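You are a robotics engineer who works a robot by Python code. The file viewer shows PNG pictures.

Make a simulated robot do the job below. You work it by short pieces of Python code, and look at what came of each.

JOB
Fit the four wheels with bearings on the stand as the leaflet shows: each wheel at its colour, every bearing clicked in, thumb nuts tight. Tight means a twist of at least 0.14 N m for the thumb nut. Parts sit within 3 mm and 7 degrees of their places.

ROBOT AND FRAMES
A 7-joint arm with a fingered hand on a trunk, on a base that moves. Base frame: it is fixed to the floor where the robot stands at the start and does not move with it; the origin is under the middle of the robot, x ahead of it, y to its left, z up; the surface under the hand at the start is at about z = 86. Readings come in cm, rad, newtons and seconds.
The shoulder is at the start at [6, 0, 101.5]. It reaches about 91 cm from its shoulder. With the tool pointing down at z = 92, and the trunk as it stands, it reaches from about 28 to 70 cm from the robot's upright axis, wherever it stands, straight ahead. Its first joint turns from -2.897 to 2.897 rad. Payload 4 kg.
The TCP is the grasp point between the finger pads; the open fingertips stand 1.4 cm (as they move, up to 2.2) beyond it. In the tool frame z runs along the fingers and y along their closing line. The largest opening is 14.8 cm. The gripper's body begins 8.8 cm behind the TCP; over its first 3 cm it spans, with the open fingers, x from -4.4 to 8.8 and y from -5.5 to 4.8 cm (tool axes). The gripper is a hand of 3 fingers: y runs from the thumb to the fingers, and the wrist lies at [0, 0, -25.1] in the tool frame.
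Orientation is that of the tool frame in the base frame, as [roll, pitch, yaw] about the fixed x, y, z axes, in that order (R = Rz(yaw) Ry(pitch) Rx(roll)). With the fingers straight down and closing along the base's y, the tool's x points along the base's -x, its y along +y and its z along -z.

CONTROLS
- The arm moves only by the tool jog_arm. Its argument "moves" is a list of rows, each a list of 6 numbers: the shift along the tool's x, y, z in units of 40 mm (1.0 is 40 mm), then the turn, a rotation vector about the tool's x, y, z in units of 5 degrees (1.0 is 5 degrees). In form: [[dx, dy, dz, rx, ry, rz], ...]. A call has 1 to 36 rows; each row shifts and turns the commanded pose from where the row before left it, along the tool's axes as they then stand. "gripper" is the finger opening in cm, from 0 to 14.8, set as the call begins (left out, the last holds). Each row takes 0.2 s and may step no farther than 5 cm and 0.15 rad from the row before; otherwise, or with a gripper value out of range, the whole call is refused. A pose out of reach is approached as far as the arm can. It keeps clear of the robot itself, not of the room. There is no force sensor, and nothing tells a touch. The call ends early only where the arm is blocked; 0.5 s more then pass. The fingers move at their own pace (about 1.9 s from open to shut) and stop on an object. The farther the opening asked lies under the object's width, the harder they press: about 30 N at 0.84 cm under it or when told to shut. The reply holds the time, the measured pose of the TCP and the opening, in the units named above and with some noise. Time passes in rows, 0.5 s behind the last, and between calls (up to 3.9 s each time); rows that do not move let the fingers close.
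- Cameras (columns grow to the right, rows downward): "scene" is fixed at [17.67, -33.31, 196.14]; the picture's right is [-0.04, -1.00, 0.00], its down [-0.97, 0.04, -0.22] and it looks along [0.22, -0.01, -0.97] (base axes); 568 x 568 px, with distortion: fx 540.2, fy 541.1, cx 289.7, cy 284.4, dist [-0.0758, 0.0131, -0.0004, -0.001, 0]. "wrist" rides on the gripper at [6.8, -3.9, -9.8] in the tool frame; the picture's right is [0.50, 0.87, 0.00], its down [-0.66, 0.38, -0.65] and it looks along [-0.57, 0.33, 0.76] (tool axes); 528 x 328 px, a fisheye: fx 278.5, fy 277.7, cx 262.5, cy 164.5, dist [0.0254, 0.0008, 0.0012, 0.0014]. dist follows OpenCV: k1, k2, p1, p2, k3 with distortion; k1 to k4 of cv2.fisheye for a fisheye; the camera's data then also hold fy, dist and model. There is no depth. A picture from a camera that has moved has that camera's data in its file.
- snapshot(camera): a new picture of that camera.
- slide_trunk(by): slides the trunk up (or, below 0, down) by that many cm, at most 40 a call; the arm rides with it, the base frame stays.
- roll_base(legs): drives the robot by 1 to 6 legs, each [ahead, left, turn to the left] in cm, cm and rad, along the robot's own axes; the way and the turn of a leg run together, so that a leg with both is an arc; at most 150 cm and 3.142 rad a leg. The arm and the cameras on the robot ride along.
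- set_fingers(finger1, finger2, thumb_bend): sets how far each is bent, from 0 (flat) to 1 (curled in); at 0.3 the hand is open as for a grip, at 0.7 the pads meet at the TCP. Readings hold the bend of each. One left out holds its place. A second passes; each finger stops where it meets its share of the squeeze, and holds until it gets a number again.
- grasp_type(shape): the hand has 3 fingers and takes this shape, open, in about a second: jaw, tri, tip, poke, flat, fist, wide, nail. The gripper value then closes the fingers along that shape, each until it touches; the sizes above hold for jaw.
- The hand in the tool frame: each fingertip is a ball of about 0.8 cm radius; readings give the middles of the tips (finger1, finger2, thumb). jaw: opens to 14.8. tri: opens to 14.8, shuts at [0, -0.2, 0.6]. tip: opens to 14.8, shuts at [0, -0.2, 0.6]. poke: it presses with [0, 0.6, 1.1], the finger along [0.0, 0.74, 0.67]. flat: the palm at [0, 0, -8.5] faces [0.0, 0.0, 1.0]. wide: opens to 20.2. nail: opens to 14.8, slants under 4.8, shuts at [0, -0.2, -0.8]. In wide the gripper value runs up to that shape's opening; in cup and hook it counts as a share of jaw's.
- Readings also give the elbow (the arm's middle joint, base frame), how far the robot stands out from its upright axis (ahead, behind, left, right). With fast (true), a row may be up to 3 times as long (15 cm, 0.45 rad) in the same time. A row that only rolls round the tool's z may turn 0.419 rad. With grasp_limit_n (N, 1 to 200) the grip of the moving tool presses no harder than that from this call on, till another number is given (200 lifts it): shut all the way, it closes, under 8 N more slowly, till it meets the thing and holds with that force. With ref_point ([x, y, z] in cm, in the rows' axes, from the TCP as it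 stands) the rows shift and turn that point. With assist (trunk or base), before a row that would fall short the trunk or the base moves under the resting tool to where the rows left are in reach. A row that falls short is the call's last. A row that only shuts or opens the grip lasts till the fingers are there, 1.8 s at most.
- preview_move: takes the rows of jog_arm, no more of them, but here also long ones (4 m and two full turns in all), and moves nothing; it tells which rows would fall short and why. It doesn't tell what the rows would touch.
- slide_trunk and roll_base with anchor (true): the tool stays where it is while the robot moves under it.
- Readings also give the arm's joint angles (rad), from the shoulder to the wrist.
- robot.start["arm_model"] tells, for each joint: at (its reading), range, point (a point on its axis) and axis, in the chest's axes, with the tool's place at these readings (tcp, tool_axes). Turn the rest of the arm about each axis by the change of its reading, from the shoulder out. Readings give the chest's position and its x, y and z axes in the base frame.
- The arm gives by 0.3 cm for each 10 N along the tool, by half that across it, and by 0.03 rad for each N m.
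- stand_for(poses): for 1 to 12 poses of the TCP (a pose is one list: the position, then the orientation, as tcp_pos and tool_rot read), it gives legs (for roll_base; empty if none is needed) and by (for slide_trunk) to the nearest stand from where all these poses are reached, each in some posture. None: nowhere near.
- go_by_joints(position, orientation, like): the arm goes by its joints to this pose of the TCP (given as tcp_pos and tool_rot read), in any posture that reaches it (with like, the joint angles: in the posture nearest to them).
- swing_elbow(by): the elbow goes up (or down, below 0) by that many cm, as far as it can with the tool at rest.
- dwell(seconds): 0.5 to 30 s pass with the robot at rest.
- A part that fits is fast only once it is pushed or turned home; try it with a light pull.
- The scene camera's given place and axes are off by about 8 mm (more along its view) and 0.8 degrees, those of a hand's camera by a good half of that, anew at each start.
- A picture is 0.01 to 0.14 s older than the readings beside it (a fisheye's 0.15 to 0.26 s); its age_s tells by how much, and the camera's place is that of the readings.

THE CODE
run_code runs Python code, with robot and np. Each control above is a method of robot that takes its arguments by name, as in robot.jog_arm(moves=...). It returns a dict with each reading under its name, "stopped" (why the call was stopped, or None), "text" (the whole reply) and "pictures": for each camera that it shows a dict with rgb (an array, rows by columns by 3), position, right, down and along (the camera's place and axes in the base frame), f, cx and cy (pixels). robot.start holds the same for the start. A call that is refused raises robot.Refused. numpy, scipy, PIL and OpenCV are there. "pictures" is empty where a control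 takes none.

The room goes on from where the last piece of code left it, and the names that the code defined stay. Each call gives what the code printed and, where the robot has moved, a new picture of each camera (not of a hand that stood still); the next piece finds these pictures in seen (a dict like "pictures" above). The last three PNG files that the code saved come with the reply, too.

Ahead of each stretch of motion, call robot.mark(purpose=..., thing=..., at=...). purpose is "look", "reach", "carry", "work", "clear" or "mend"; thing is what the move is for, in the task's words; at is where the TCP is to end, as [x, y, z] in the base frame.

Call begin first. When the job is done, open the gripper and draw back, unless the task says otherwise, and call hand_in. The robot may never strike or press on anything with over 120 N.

Request:
begin()

```text
The code runs in /workdir/runs/start0.
clock: 0.0
tcp_pos: [25.34, -30.38, 113.98]
tool_rot: [-3.141, 0.003, -3.141]
finger_gap: 14.77
shape: jaw
bend: [0.3, 0.3, 0.3]
fingertips: [[7.18, 4.11, 0.65], [-7.21, 4.09, 0.54], [0.01, -8.18, 0.6]]
joint angles: [-0.768, -0.361, -1.386, 1.56, -0.356, 1.644, -2.204]
elbow: [0.05, -10.3, 132.98]
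trunk travel left (down, up): [-45.0, 14.0]
robot x, y, heading: [-0.19, 0.03, -0.001]
stands out: [33.7, 28.5, 31.4, 39.5]
chest position: [0.04, -0.0, 101.5]
chest axes: [[1.0, 0.0, 0.0], [0.0, 1.0, 0.0], [0.0, 0.0, 1.0]]
at 0 s; pictures: scene, wrist
```

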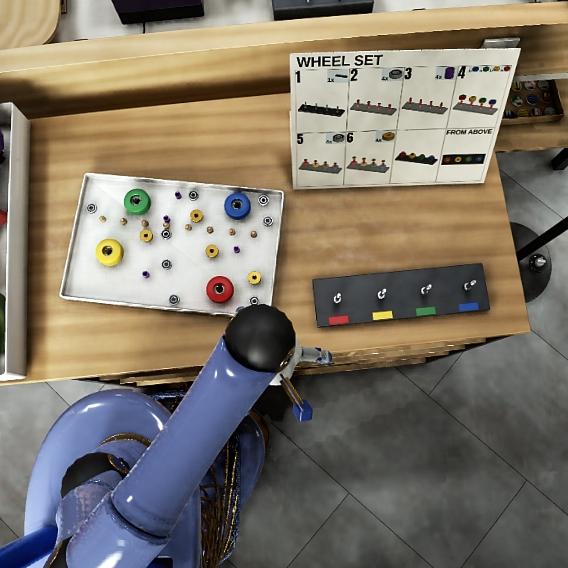

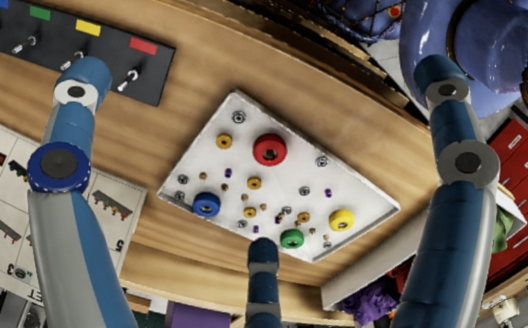

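```python
from PIL import Image
import cv2, json
print(robot.start.keys())
for k,v in robot.start.items():
    if k not in('pictures','text'): print(k, v)
P=robot.start['pictures']
for c in P:
    print(c,{k:v for k,v in P[c].items() if k!='rgb'})
def crop(img,x0,y0,x1,y1,s,name):
    im=Image.fromarray(img[y0:y1,x0:x1]).resize((int((x1-x0)*s),int((y1-y0)*s)),Image.LANCZOS); im.save(name)
sc=P['scene']['rgb']
crop(sc,280,40,530,200,6,'leaf.png')
crop(sc,50,160,300,330,6,'tray.png')
crop(sc,300,250,500,340,6,'stand.png')
```

```text
dict_keys(['stopped', 'text', 'clock', 'tcp_pos', 'tool_rot', 'finger_gap', 'shape', 'bend', 'fingertips', 'joint angles', 'elbow', 'trunk travel left (down, up)', 'robot x, y, heading', 'stands out', 'chest position', 'chest axes', 'pictures', 'arm_model'])
stopped None
clock 0.0
tcp_pos [25.34, -30.38, 113.98]
tool_rot [-3.141, 0.003, -3.141]
finger_gap 14.77
shape jaw
bend [0.3, 0.3, 0.3]
fingertips [[7.18, 4.11, 0.65], [-7.21, 4.09, 0.54], [0.01, -8.18, 0.6]]
joint angles [-0.768, -0.361, -1.386, 1.56, -0.356, 1.644, -2.204]
elbow [0.05, -10.3, 132.98]
trunk travel left (down, up) [-45.0, 14.0]
robot x, y, heading [-0.19, 0.03, -0.001]
stands out [33.7, 28.5, 31.4, 39.5]
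chest position [0.04, -0.0, 101.5]
chest axes [[1.0, 0.0, 0.0], [0.0, 1.0, 0.0], [0.0, 0.0, 1.0]]
arm_model {'at': [-0.76725, -0.36111, -1.38579, 1.55998, -0.35622, 1.64462, -2.20505], 'range': [[-2.86234, 2.86234], [-1.46608, 2.05949], [-2.56563, 2.56563], [0.03491, 2.56563], [-2.86234, 2.86234], [-2.00713, 2.00713], [-3.00197, 3.00197]], 'point': [[6.0, 0.0, -16.17], [6.0, 0.0, 0.02], [3.44, -2.48, 9.47], [0.39, -10.4, 31.75], [7.74, -17.39, 35.94], [25.41, -30.38, 37.59], [25.41, -30.39, 30.59]], 'axis': [[0.0, 0.0, -1.0], [-0.6942, 0.7198, 0.0], [-0.2543, -0.2453, 0.9355], [0.5342, 0.7707, 0.3473], [0.8034, -0.5907, 0.0752], [0.5924, 0.8057, -0.0004], [0.001, -0.0012, -1.0]], 'slides': [False, False, False, False, False, False, False], 'tcp': [25.43, -30.41, 12.52], 'tool_axes': [[-1.0, -0.0003, -0.001], [-0.0003, 1.0, -0.0012], [0.001, -0.0012, -1.0]]}
scene {'position': array([ 17.67, -33.31, 196.14]), 'right': array([-0.0415, -0.9991,  0.    ]), 'down': array([-0.9736,  0.0405, -0.2246]), 'along': array([ 0.2244, -0.0093, -0.9745]), 'f': 540.2, 'cx': 289.7, 'cy': 284.4, 'fy': 541.1, 'dist': array([-0.0758,  0.0131, -0.0004, -0.001 ,  0.    ]), 'model': 'radial', 'age_s': 0.015}
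wrist {'position': array([ 18.71, -34.4 , 123.66]), 'right': array([-0.5003,  0.8659,  0.    ]), 'down': array([0.6545, 0.3781, 0.6547]), 'along': array([ 0.5669,  0.3276, -0.7559]), 'f': 278.5, 'cx': 262.5, 'cy': 164.5, 'fy': 277.7, 'dist': array([0.0254, 0.0008, 0.0012, 0.0014]), 'model': 'fisheye', 'age_s': 0.212}
at 0 s; pictures: leaf.png, tray.png, stand.png
```

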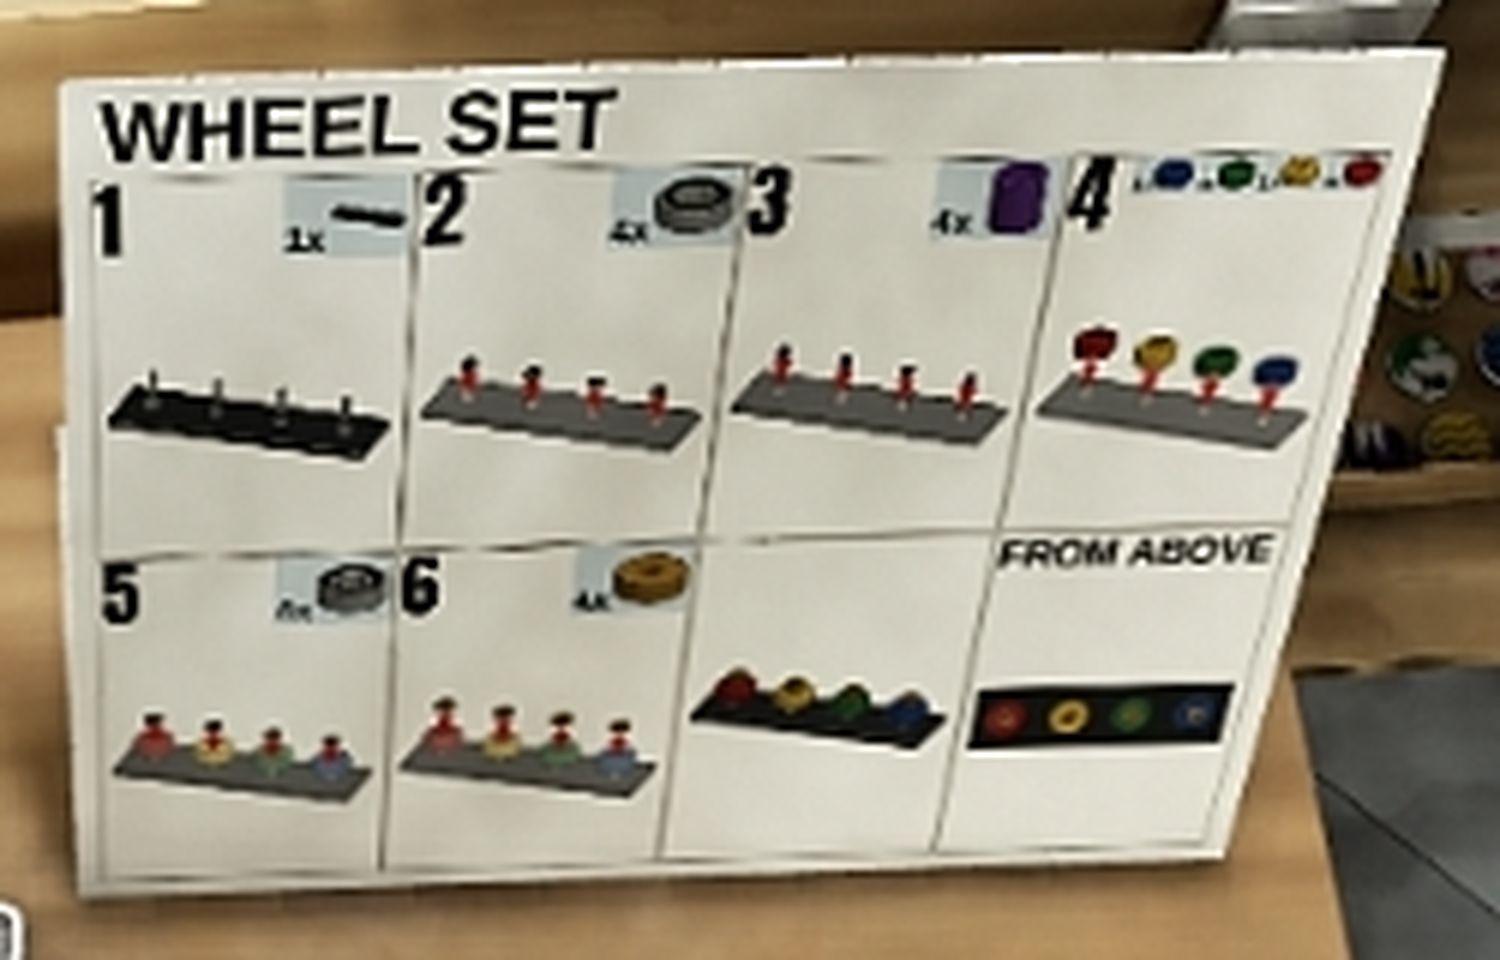

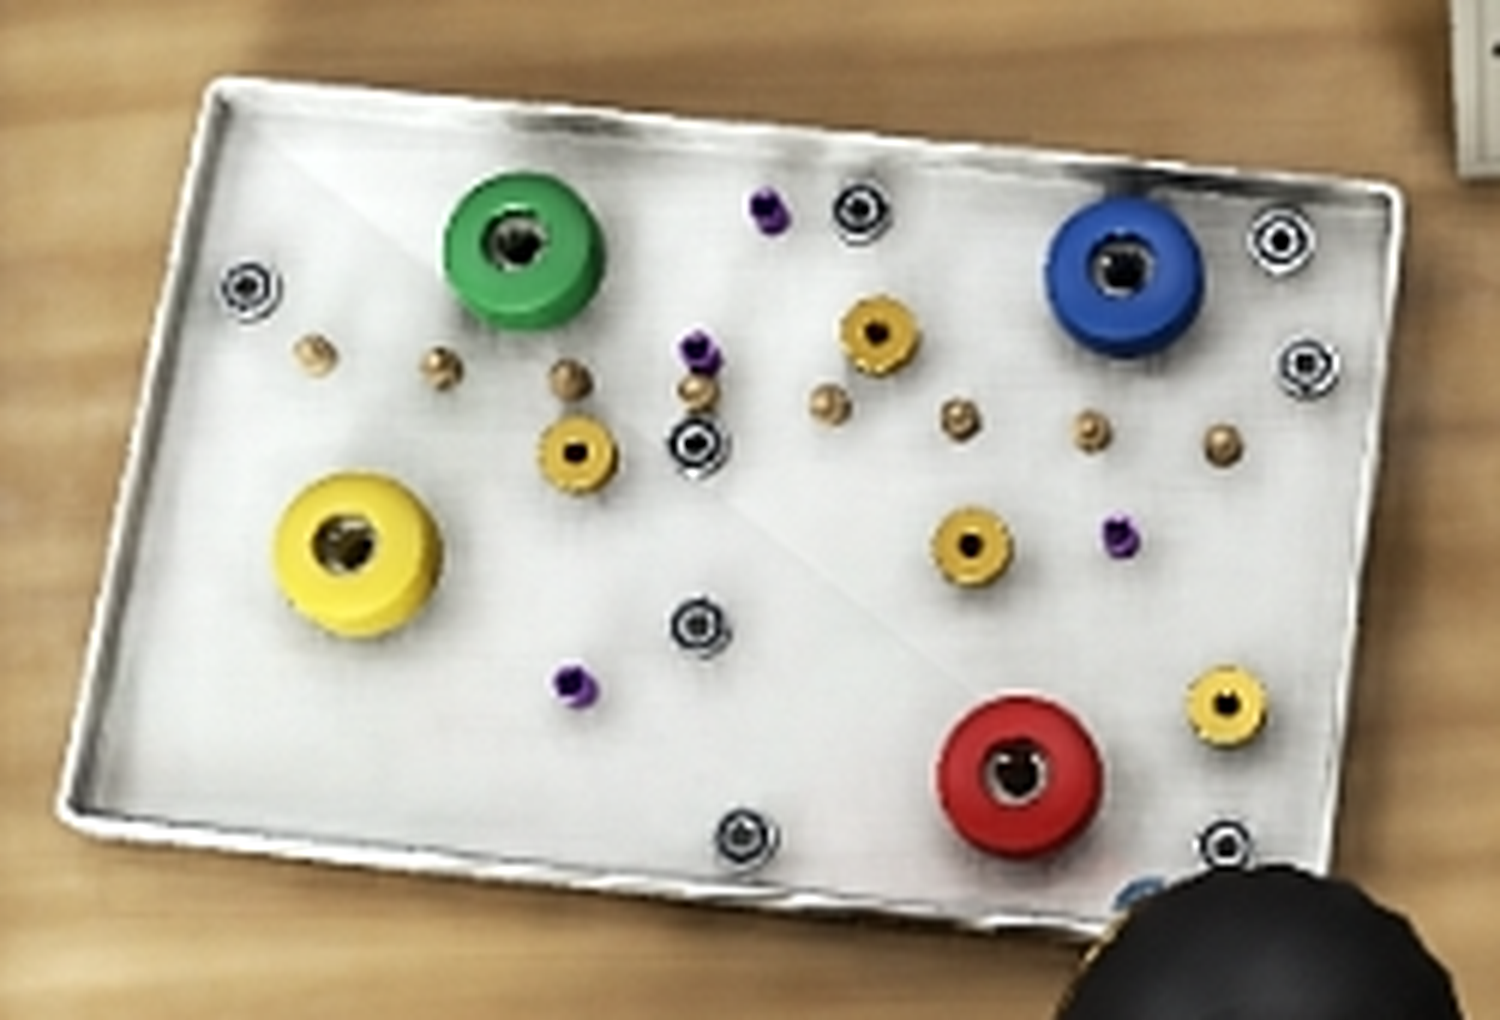

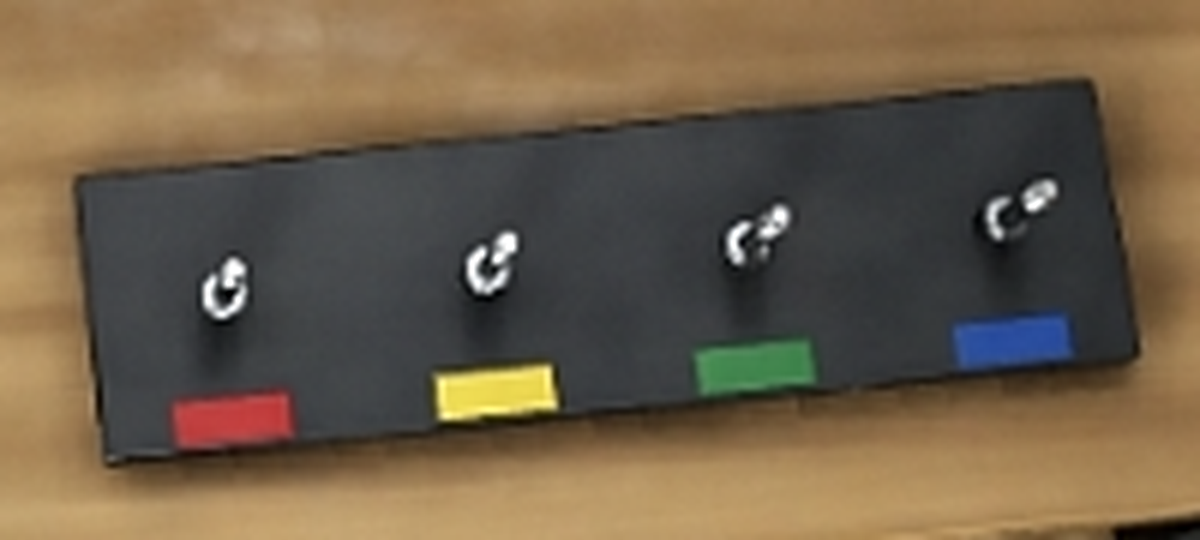

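```python
def snap(cam,n=1):
    ims=[];
    for i in range(n):
        r=robot.snapshot(camera=cam); p=r['pictures'][cam]; ims.append(p['rgb'].astype(float))
    p=dict(p); p['rgb']=np.clip(np.mean(ims,0)+.5,0,255).astype(np.uint8); p['r']=r
    return p
S0=snap('scene',8); W0=snap('wrist',8)
print(S0['r']['text']); print(W0['position'],W0['right'],W0['down'],W0['along'])
crop(S0['rgb'],285,60,410,195,10,'leafa.png')
crop(S0['rgb'],395,55,525,190,10,'leafb.png')
crop(W0['rgb'],0,0,528,328,3,'w.png')
```

```text
taken
[ 18.71 -34.4  123.66] [-0.5003  0.8659  0.    ] [0.6545 0.3781 0.6547] [ 0.5669  0.3276 -0.7559]
at 0 s; pictures: leafa.png, leafb.png, w.png
```

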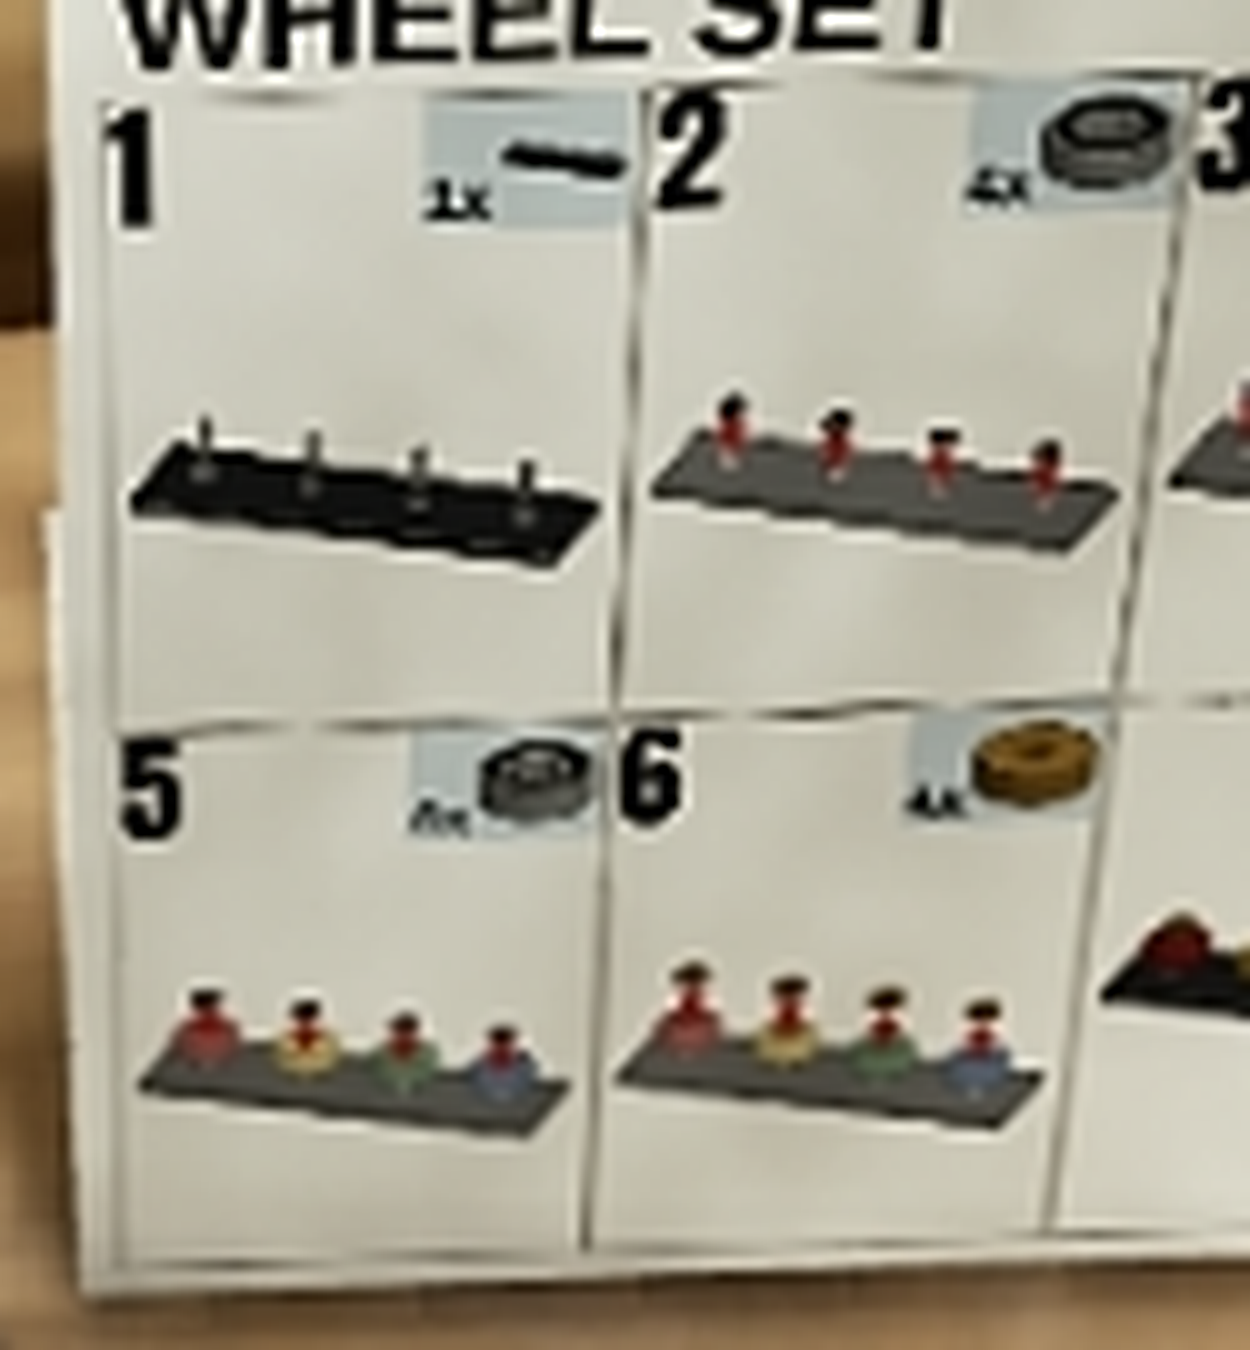

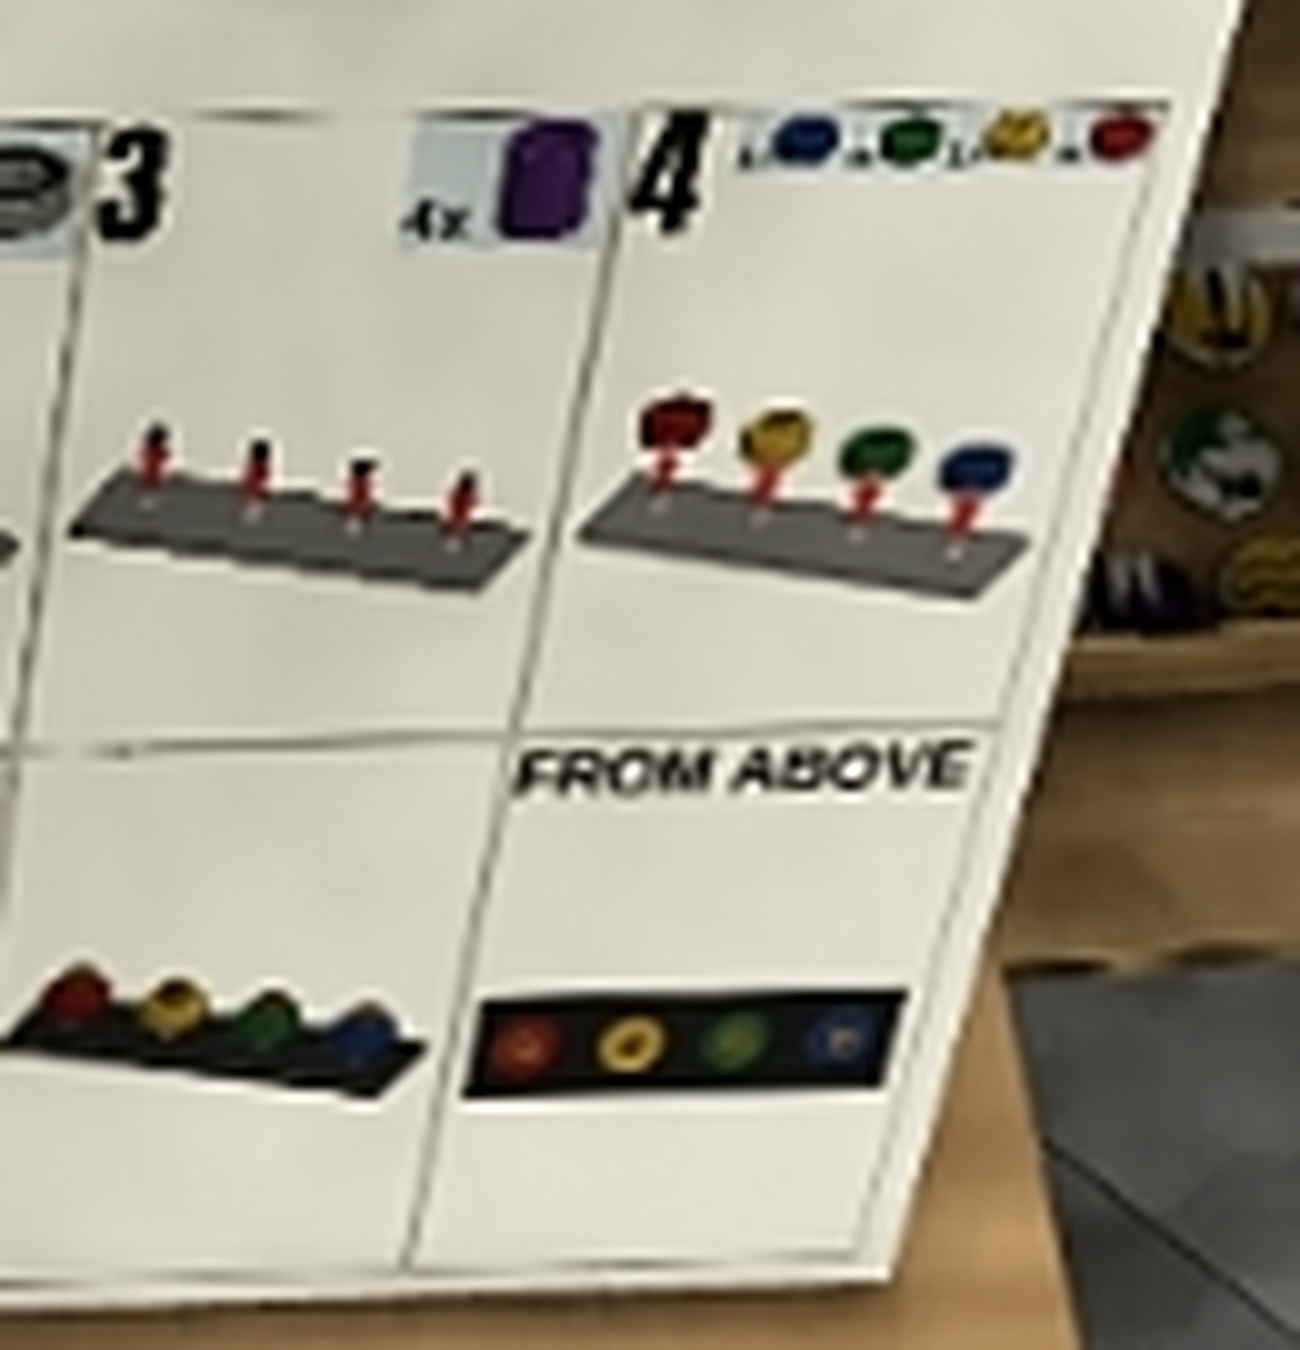

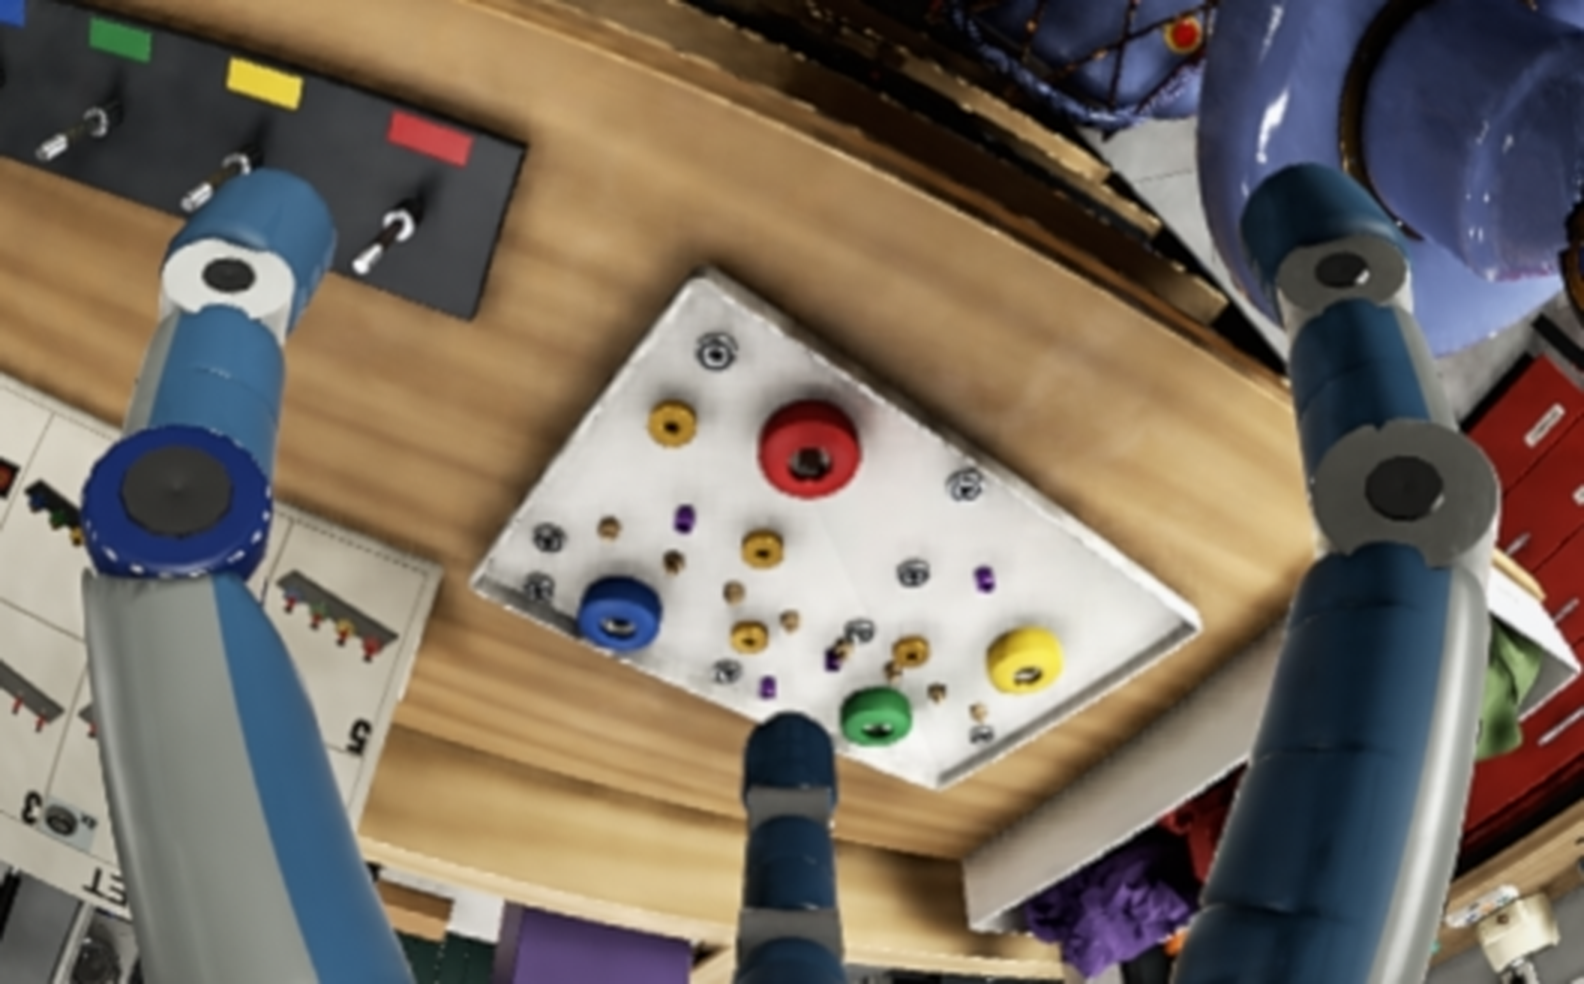

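```python
from scipy.spatial.transform import Rotation as Rot
from scipy.optimize import least_squares
np.set_printoptions(precision=3,suppress=True,linewidth=150)
def camR(p): 
    R=np.array([p['right'],p['down'],p['along']]).T
    u,s,vt=np.linalg.svd(R); return u@vt
def Kof(p): return np.array([[p['f'],0,p['cx']],[0,p['fy'],p['cy']],[0,0,1.]])
def projc(p,Xc):
    Xc=np.atleast_2d(Xc)
    if p['model']=='fisheye':
        r=np.hypot(Xc[:,0],Xc[:,1]); th=np.arctan2(r,Xc[:,2]); k=p['dist']
        td=th*(1+k[0]*th**2+k[1]*th**4+k[2]*th**6+k[3]*th**8); s=td/np.maximum(r,1e-9)
        return np.c_[p['f']*s*Xc[:,0]+p['cx'],p['fy']*s*Xc[:,1]+p['cy']]
    x=Xc[:,0]/Xc[:,2];y=Xc[:,1]/Xc[:,2];r2=x*x+y*y;k1,k2,p1,p2,k3=p['dist']
    d=1+k1*r2+k2*r2**2+k3*r2**3
    return np.c_[p['f']*(x*d+2*p1*x*y+p2*(r2+2*x*x))+p['cx'],p['fy']*(y*d+p1*(r2+2*y*y)+2*p2*x*y)+p['cy']]
def proj(p,X): return projc(p,(np.atleast_2d(X)-p['position'])@camR(p))
def rayc(p,uv):
    uv=np.atleast_2d(np.array(uv,float))
    if p['model']=='fisheye':
        x=(uv[:,0]-p['cx'])/p['f'];y=(uv[:,1]-p['cy'])/p['fy'];td=np.hypot(x,y);th=td.copy();k=p['dist']
        for i in range(10): th=td/(1+k[0]*th**2+k[1]*th**4+k[2]*th**6+k[3]*th**8)
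        s=np.sin(th)/np.maximum(td,1e-9); return np.c_[x*s,y*s,np.cos(th)]
    q=cv2.undistortPoints(uv.reshape(-1,1,2),Kof(p),np.array(p['dist'])).reshape(-1,2)
    d=np.c_[q,np.ones(len(q))]; return d/np.linalg.norm(d,axis=1)[:,None]
def ray(p,uv): return rayc(p,uv)@camR(p).T
def onz(p,uv,z):
    d=ray(p,uv); t=(z-p['position'][2])/d[:,2]; return p['position']+d*t[:,None]
def tri(obs):
    A=np.zeros((3,3));b=np.zeros(3)
    for p,uv in obs:
        d=ray(p,uv)[0];M=np.eye(3)-np.outer(d,d);A+=M;b+=M@p['position']
    X=np.linalg.solve(A,b); return X,[ (proj(p,X)[0]-uv) for p,uv in obs]
def t6(u,v): return np.array([50+(u+.5)/6-.5,160+(v+.5)/6-.5])
def s6(u,v): return np.array([300+(u+.5)/6-.5,250+(v+.5)/6-.5])
def w3(u,v): return np.array([(u+.5)/3-.5,(v+.5)/3-.5])
pairs={'b_a':(t6(1225,845),w3(716,354)),'b_b':(t6(743,836),w3(966,487)),'b_c':(t6(698,625),w3(913,574)),'b_d':(t6(695,443),w3(860,633)),
'b_e':(t6(1305,365),w3(548,540)),'b_f':(t6(1280,239),w3(539,590)),'b_g':(t6(859,208),w3(726,673)),'b_h':(t6(247,287),w3(982,736)),
'n_a':(t6(1226,704),w3(671,427)),'n_b':(t6(970,545),w3(762,552)),'n_c':(t6(877,332),w3(748,639)),'n_d':(t6(575,452),w3(911,655)),
'w_r':(t6(1016,772),w3(810,463)),'w_b':(t6(1121,266),w3(619,624)),'w_g':(t6(515,240),w3(877,727)),'w_y':(t6(344,543),w3(1028,676)),
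's_a':(t6(1121,537),w3(684,519)),'s_b':(t6(576,686),w3(985,579)),'s_c':(t6(700,353),w3(833,659)),'s_d':(t6(769,212),w3(768,687)),
'p1':(t6(1222,444),w3(609,527)),'p2':(t6(1091,431),w3(673,561)),'p3':(t6(960,419),w3(734,592)),'p4':(t6(829,405),w3(790,621)),'p8':(t6(315,355),w3(979,711)),
'ax_r_top':(s6(233,268),w3(361,266)),'ax_r_sh':(s6(224,294),w3(399,226)),'ax_g_top':(s6(777,216),w3(48,152)),'ax_g_sh':(s6(748,243),w3(94,123)),
'st_c1':(s6(106,463),w3(526,144)),'st_c2':(s6(76,178),w3(473,318)),'lab_r':(s6(232,420),w3(431,139)),'lab_y':(s6(496,393),w3(265,83)),'lab_g':(s6(755,367),w3(121,39)),
'tr1':(t6(1398,190),w3(474,583)),'tr2':(t6(215,82),w3(936,787)),'tr3':(t6(62,815),w3(1198,625))}
for k,(a,b) in pairs.items():
    X,e=tri([(S0,a),(W0,b)]); print(k,X,e[0],e[1],' z86:',onz(S0,a,86.5)[0,:2])
print('edge',onz(S0,[[0,386],[100,377],[530,332]],86))
print('leaflet',onz(S0,[[293,189],[484,183]],86))
```

```text
b_a [ 39.585 -26.719  87.473] [-0.595  0.275] [-0.882 -0.077]  z86: [ 39.834 -26.784]
b_b [ 40.509 -10.143  87.28 ] [-0.637  0.783] [-1.132  0.328]  z86: [ 40.833 -10.109]
b_c [48.152 -8.444 87.072] [-0.726  0.697] [-1.073  0.201]  z86: [48.457 -8.466]
b_d [54.824 -8.182 87.029] [-1.027  0.814] [-1.336  0.154]  z86: [55.177 -8.278]
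b_e [ 56.885 -29.906  87.165] [-0.994  0.185] [-1.101 -0.298]  z86: [ 57.157 -30.099]
b_f [ 61.64  -29.061  87.244] [-1.457  0.285] [-1.541 -0.393]  z86: [ 61.993 -29.35 ]
b_g [ 63.58  -13.998  86.928] [-0.95   0.485] [-1.053 -0.034]  z86: [ 63.863 -14.129]
b_h [61.434  8.297 86.911] [-1.194  1.231] [-1.452  0.32 ]  z86: [61.872  8.203]
n_a [ 44.364 -26.915  88.194] [-0.655  0.243] [-0.893 -0.129]  z86: [ 44.829 -26.953]
n_b [ 50.483 -18.1    87.813] [-0.746  0.437] [-0.992  0.002]  z86: [ 50.97  -18.075]
n_c [ 58.579 -14.785  87.546] [-0.841  0.464] [-0.999 -0.011]  z86: [ 59.07  -14.788]
n_d [54.473 -4.112 87.672] [-0.843  0.762] [-1.12   0.185]  z86: [55.033 -3.975]
w_r [ 41.928 -19.859  89.542] [-0.613  0.441] [-0.965  0.068]  z86: [ 42.709 -19.604]
w_b [ 60.213 -23.528  88.786] [-1.265  0.415] [-1.413 -0.218]  z86: [ 61.202 -23.594]
w_g [62.112 -1.947 88.634] [-1.244  0.99 ] [-1.469  0.177]  z86: [63.212 -1.591]
w_y [50.927  3.439 89.323] [-0.81   0.988] [-1.188  0.335]  z86: [52.017  4.243]
s_a [ 50.655 -23.307  87.503] [-0.916  0.386] [-1.166 -0.118]  z86: [ 51.037 -23.41 ]
s_b [46.009 -4.273 87.402] [-0.743  0.881] [-1.183  0.323]  z86: [46.429 -4.186]
s_c [58.17  -8.298 87.071] [-1.151  0.833] [-1.415  0.118]  z86: [58.561 -8.413]
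s_d [ 63.454 -10.682  87.063] [-1.327  0.781] [-1.495  0.022]  z86: [ 63.859 -10.854]
p1 [ 54.146 -26.866  86.867] [-1.007  0.286] [-1.18  -0.232]  z86: [ 54.323 -27.06 ]
p2 [ 54.76  -22.239  86.971] [-1.043  0.426] [-1.256 -0.133]  z86: [ 55.006 -22.415]
p3 [ 55.367 -17.6    87.008] [-1.05   0.554] [-1.29  -0.036]  z86: [ 55.657 -17.753]
p4 [ 56.09  -12.958  86.988] [-0.942  0.601] [-1.172  0.043]  z86: [ 56.388 -13.069]
p8 [58.739  5.714 86.829] [-1.197  1.25 ] [-1.517  0.341]  z86: [59.137  5.581]
ax_r_top [ 38.962 -43.436  93.846] [-1.043 -0.366] [-1.222 -1.101]  z86: [ 40.405 -44.376]
ax_r_sh [ 38.99  -43.473  89.554] [-1.202 -0.415] [-1.321 -1.21 ]  z86: [ 39.503 -44.008]
ax_g_top [ 40.329 -61.464  93.025] [-1.382 -1.41 ] [-1.125 -2.355]  z86: [ 41.449 -63.508]
ax_g_sh [ 40.148 -61.373  89.555] [-1.134 -1.173] [-0.857 -1.913]  z86: [ 40.533 -62.393]
st_c1 [ 33.72  -39.466  87.317] [-0.56  -0.137] [-0.649 -0.535]  z86: [ 33.807 -39.626]
st_c2 [ 43.669 -38.842  87.274] [-1.089 -0.099] [-1.252 -0.717]  z86: [ 43.823 -39.108]
lab_r [ 34.946 -43.649  88.165] [-1.046 -0.478] [-1.088 -1.244]  z86: [ 35.104 -44.017]
lab_y [ 35.655 -52.725  87.749] [-1.084 -0.981] [-0.856 -1.809]  z86: [ 35.648 -53.157]
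lab_g [ 36.241 -61.726  87.659] [-1.01  -1.282] [-0.629 -2.033]  z86: [ 36.162 -62.215]
tr1 [ 63.35  -33.303  87.291] [-1.716  0.171] [-1.737 -0.577]  z86: [ 63.706 -33.677]
tr2 [69.403  9.684 87.357] [-0.979  0.867] [-1.056  0.172]  z86: [70.007  9.813]
tr3 [42.117 13.654 87.375] [-0.535  1.096] [-1.004  0.488]  z86: [42.545 13.929]
edge [[ 24.153  25.856  86.   ]
 [ 25.346   4.98   86.   ]
 [ 30.786 -84.009  86.   ]]
leaflet [[ 64.349 -35.974  86.   ]
 [ 64.245 -78.375  86.   ]]
at 0 s; pictures: none, as the robot has not moved
```

```python
def rpy(yaw): return [np.pi,0,float(np.pi+yaw)]
poses=[[61.4,8.3,88]+rpy(0),[61.4,8.3,97]+rpy(0),[41,-70.4,90]+rpy(0),[41,-70.4,99]+rpy(0),[39.6,-26.7,88]+rpy(0),[63.6,-14,88]+rpy(0),[62,-2,88]+rpy(0)]
r=robot.stand_for(poses=poses); print(r)
print([m for m in dir(robot) if not m.startswith('_')])
crop(W0['rgb'],0,0,200,200,6,'w1.png')
crop(W0['rgb'],150,130,350,280,7,'w2.png')
crop(S0['rgb'],0,300,568,568,2.5,'s1.png')
```

```text
{'stopped': None, 'text': 'legs: None\nby: None', 'legs': None, 'by': None, 'pictures': {}}
['Refused', 'start']
at 0 s; pictures: scene, wrist, w1.png, w2.png, s1.png
```

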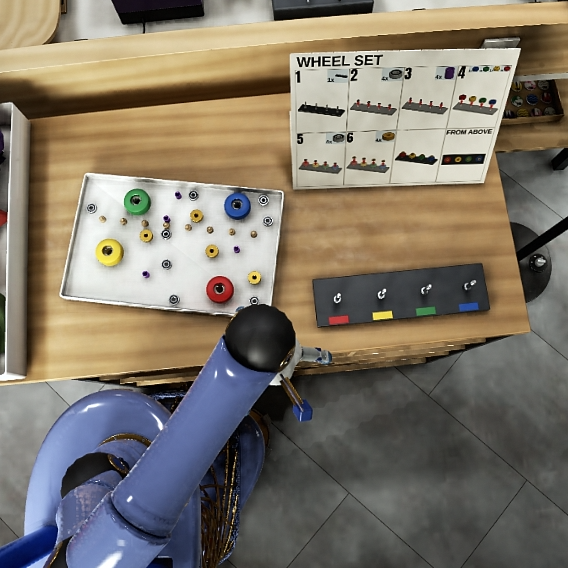

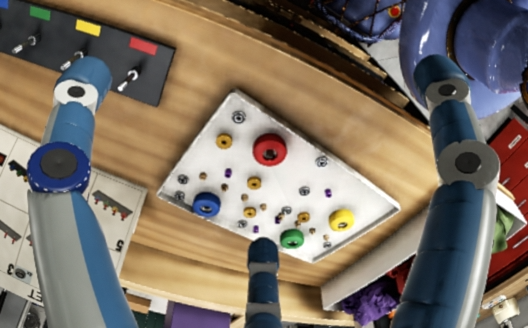

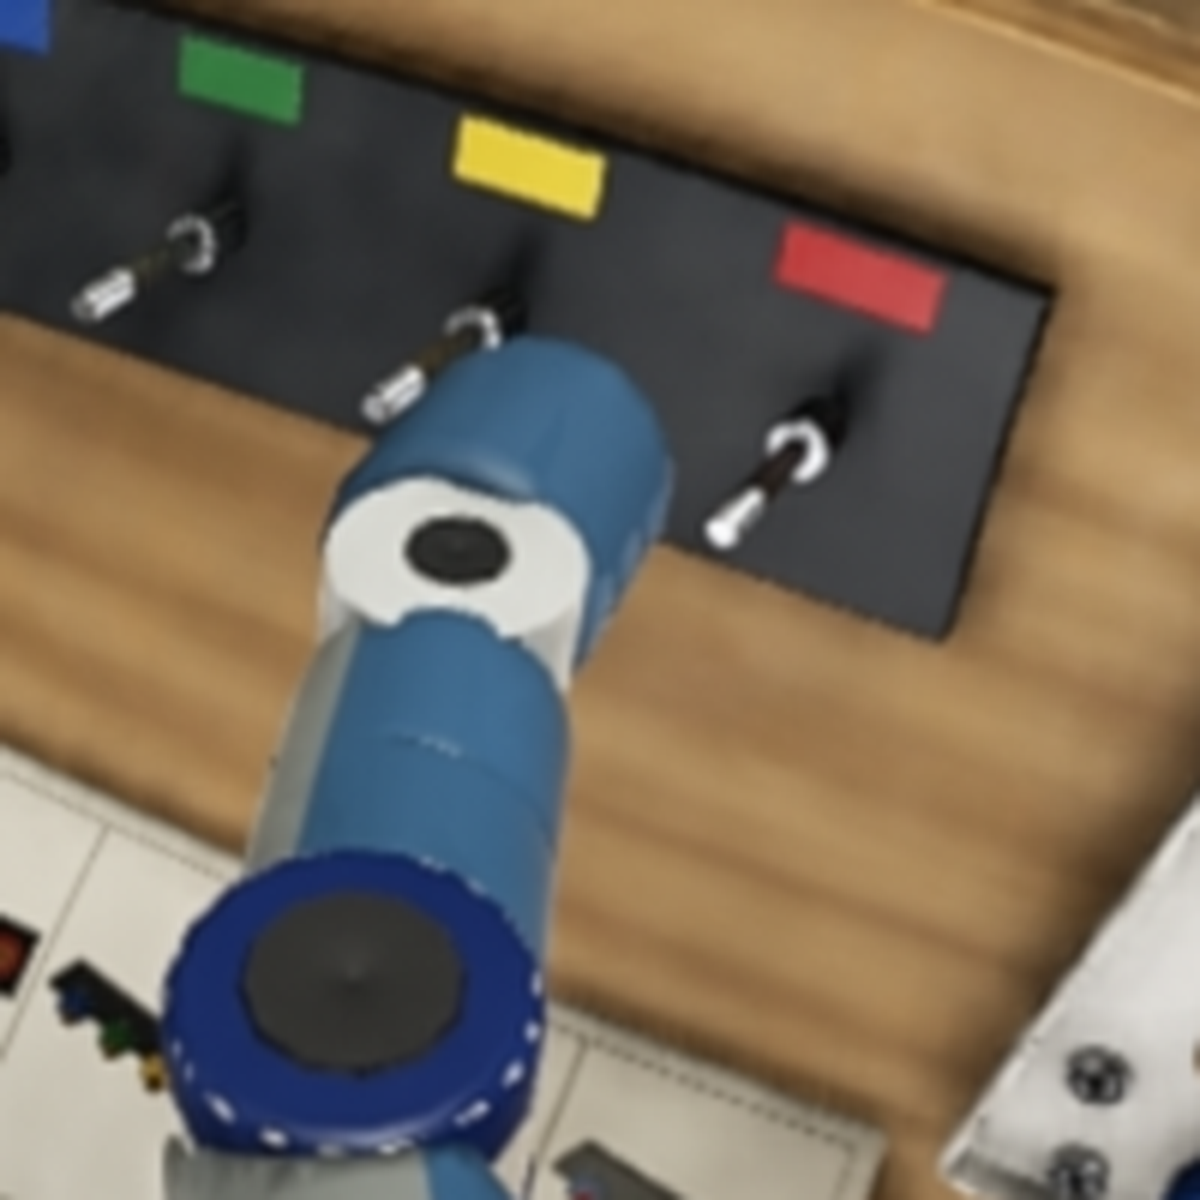

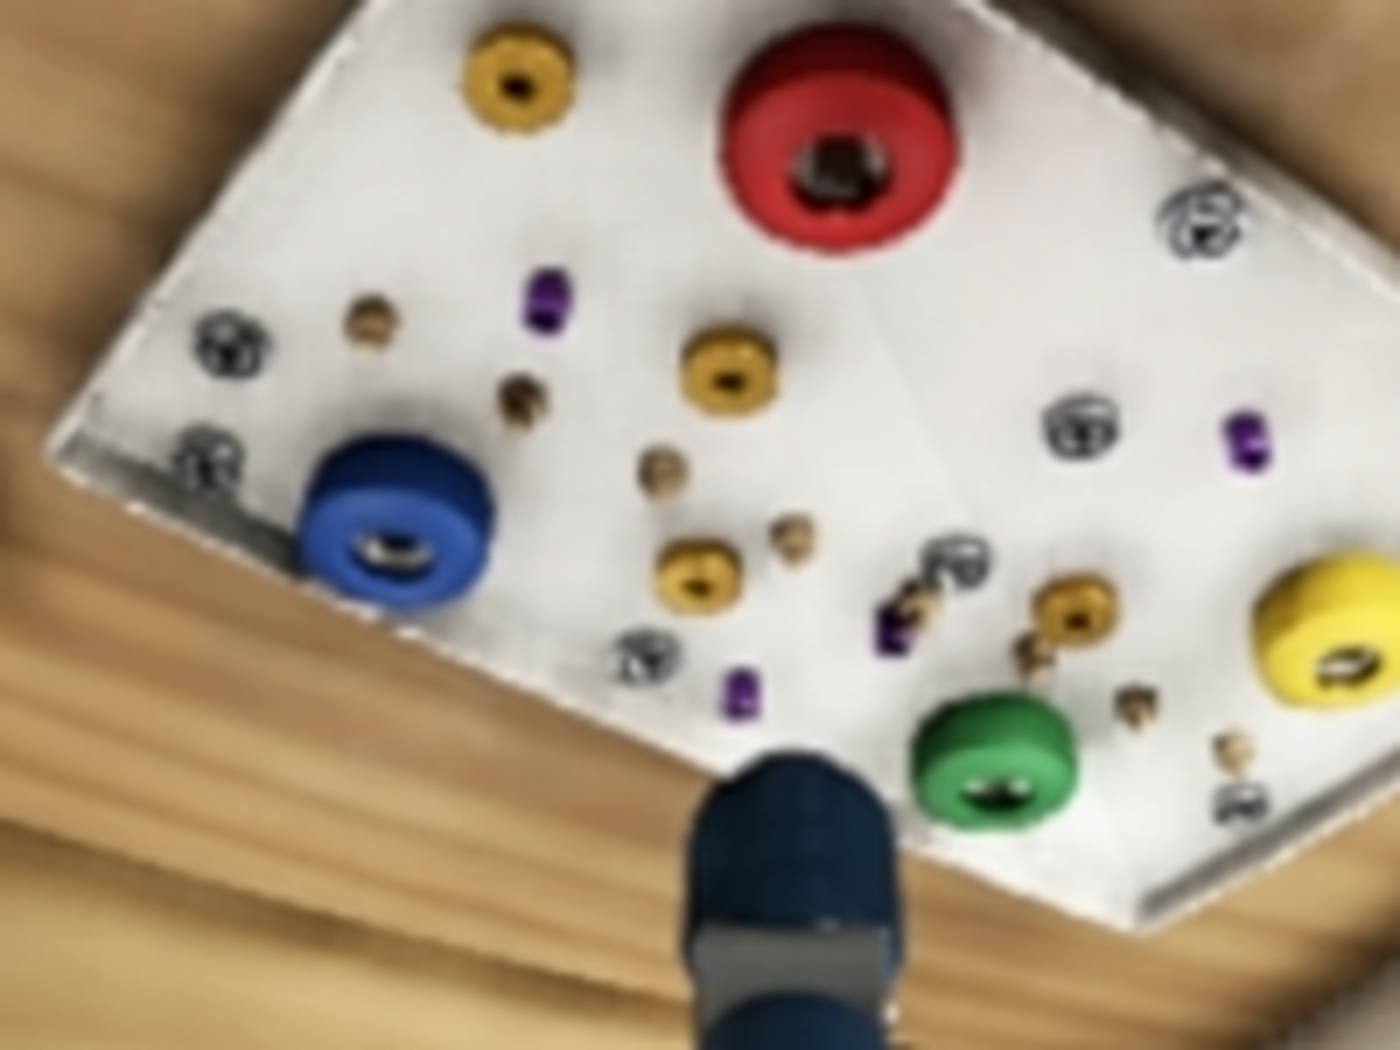

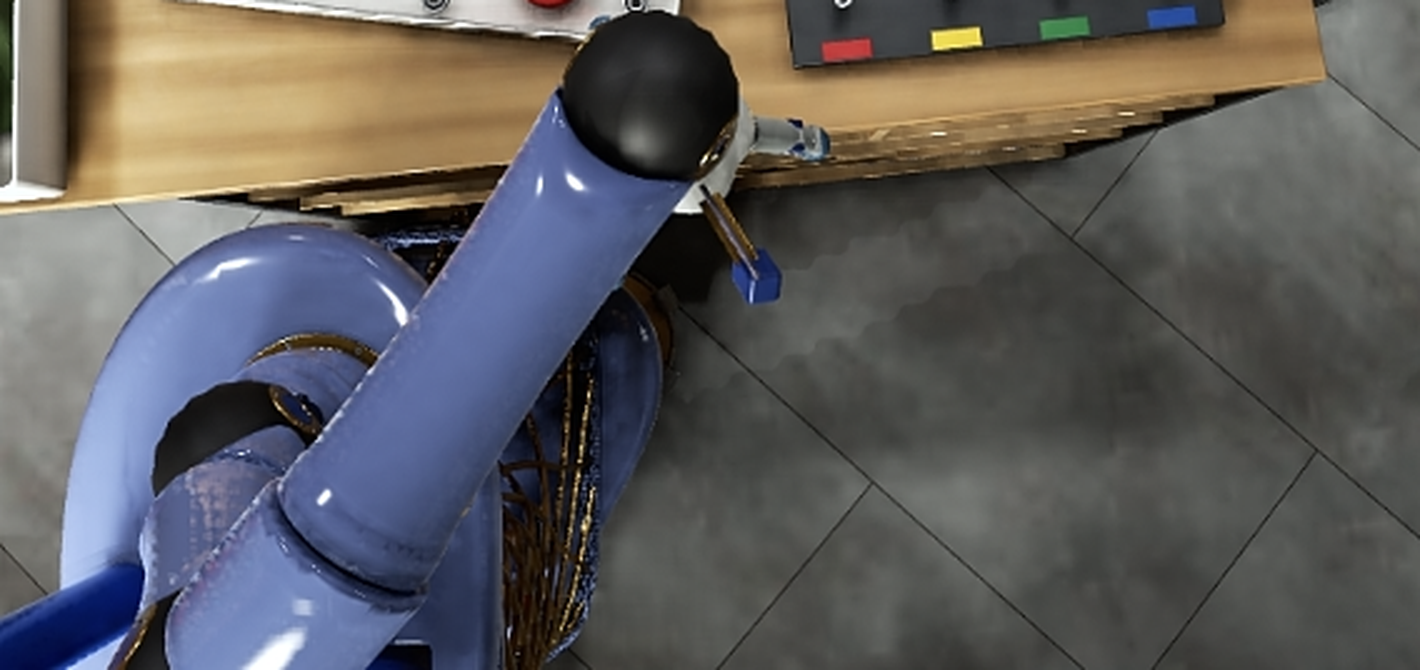

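```python
def Rt(yaw): return Rot.from_euler('z',yaw).as_matrix()@np.diag([-1.,1,-1])
def rows_between(p0,R0,p1,R1,n):
    rows=[];p=p0.copy();R=R0.copy();rv=Rot.from_matrix(R0.T@R1).as_rotvec()/n
    for i in range(n):
        d=R.T@((p1-p0)/n); rows.append(list(d/4)+list(np.degrees(rv)/5)); R=R@Rot.from_rotvec(rv).as_matrix()
    return rows
p0=np.array([25.46,-30.5,113.86])
for tgt in ([61.4,8.3,88],[61.4,8.3,96],[41,-70.4,98],[63.6,-14,88],[39.6,-26.7,88]):
    for dz in (0,11):
        t=np.array(tgt)-[0.8,-20,dz]
        r=robot.preview_move(moves=rows_between(p0,Rt(0),t,Rt(0),10)); print(tgt,dz,r['text'])
print(robot.stand_for(poses=poses[2:4])['text'], robot.stand_for(poses=[poses[0],poses[2]])['text'])
```

```text
[61.4, 8.3, 88] 0 every row is in reach
fingertips at the last pose, as now bent (base frame): [[53.4, 32.5, 87.5], [67.6, 32.5, 87.5], [60.5, 20.2, 87.5]]
[61.4, 8.3, 88] 11 every row is in reach
fingertips at the last pose, as now bent (base frame): [[53.4, 32.5, 76.5], [67.6, 32.5, 76.5], [60.5, 20.2, 76.5]]
[61.4, 8.3, 96] 0 every row is in reach
fingertips at the last pose, as now bent (base frame): [[53.4, 32.5, 95.5], [67.6, 32.5, 95.5], [60.5, 20.2, 95.5]]
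[61.4, 8.3, 96] 11 every row is in reach
fingertips at the last pose, as now bent (base frame): [[53.4, 32.5, 84.5], [67.6, 32.5, 84.5], [60.5, 20.2, 84.5]]
[41, -70.4, 98] 0 every row is in reach
fingertips at the last pose, as now bent (base frame): [[33.0, -46.2, 97.5], [47.2, -46.2, 97.5], [40.2, -58.5, 97.6]]
[41, -70.4, 98] 11 every row is in reach
fingertips at the last pose, as now bent (base frame): [[33.1, -46.2, 86.5], [47.3, -46.2, 86.5], [40.2, -58.5, 86.6]]
[63.6, -14, 88] 0 every row is in reach
fingertips at the last pose, as now bent (base frame): [[55.6, 10.2, 87.5], [69.8, 10.2, 87.5], [62.7, -2.1, 87.5]]
[63.6, -14, 88] 11 every row is in reach
fingertips at the last pose, as now bent (base frame): [[55.7, 10.2, 76.5], [69.9, 10.2, 76.5], [62.8, -2.1, 76.5]]
[39.6, -26.7, 88] 0 every row is in reach
fingertips at the last pose, as now bent (base frame): [[31.6, -2.5, 87.5], [45.8, -2.5, 87.5], [38.7, -14.8, 87.5]]
[39.6, -26.7, 88] 11 every row is in reach
fingertips at the last pose, as now bent (base frame): [[31.7, -2.6, 76.5], [45.9, -2.5, 76.5], [38.8, -14.9, 76.5]]
legs: [[0.0, -37.5, 0.0]]
by: 0.0 legs: [[0.0, -22.5, 0.0], [0.0, 0.0, 0.262]]
by: 10.0
at 0 s; pictures: scene, wrist
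```

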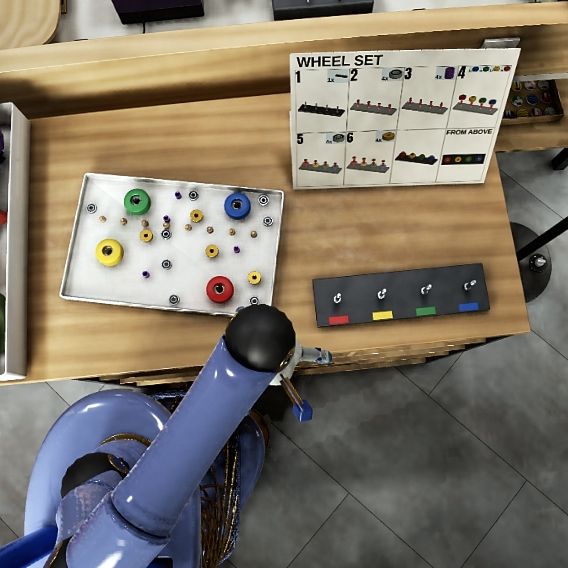

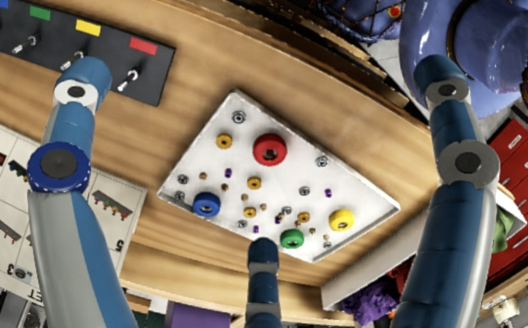

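```python
robot.mark(purpose='reach',thing='bearing',at=[26,-51.5,114])
r=robot.roll_base(legs=[[0.6,-21,0]]); print(r['text'])
r=robot.slide_trunk(by=10,anchor=True); print(r['text'])
W1=snap('wrist',4); S1=snap('scene',6)
print({k:W1[k] for k in('position','right','down','along')})
crop(W1['rgb'],0,0,528,328,3,'w.png')
```

```text
clock: 1.9
tcp_pos: [25.78, -51.23, 113.97]
tool_rot: [-3.141, 0.003, 3.141]
finger_gap: 14.77
shape: jaw
bend: [0.3, 0.3, 0.3]
fingertips: [[7.18, 4.11, 0.65], [-7.21, 4.09, 0.54], [0.01, -8.18, 0.6]]
joint angles: [-0.768, -0.361, -1.386, 1.56, -0.356, 1.646, -2.204]
elbow: [1.1, -31.27, 132.84]
trunk travel left (down, up): [-45.0, 14.0]
robot x, y, heading: [0.42, -20.56, -0.005]
stands out: [33.7, 29.1, 31.5, 39.4]
chest position: [0.61, -20.78, 101.43]
chest axes: [[1.0, -0.0015, 0.0004], [0.0015, 1.0, -0.0006], [-0.0004, 0.0006, 1.0]]
clock: 4.1
tcp_pos: [25.79, -51.28, 113.94]
tool_rot: [-3.141, 0.003, 3.141]
finger_gap: 14.77
shape: jaw
bend: [0.3, 0.3, 0.3]
fingertips: [[7.18, 4.11, 0.65], [-7.21, 4.09, 0.54], [0.01, -8.18, 0.6]]
joint angles: [-0.756, -0.403, -1.442, 1.857, -0.41, 1.356, -2.154]
elbow: [-0.19, -31.91, 142.5]
trunk travel left (down, up): [-55.0, 4.0]
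robot x, y, heading: [0.42, -20.54, -0.005]
stands out: [33.7, 29.1, 31.4, 39.5]
chest position: [0.54, -20.87, 111.43]
chest axes: [[1.0, -0.0015, 0.0001], [0.0015, 1.0, 0.0], [-0.0001, 0.0, 1.0]]
{'position': array([ 19.12, -55.17, 123.87]), 'right': array([-0.499,  0.867, -0.001]), 'down': array([0.655, 0.378, 0.654]), 'along': array([ 0.567,  0.325, -0.757])}
at 4 s; pictures: scene, wrist, w.png
```

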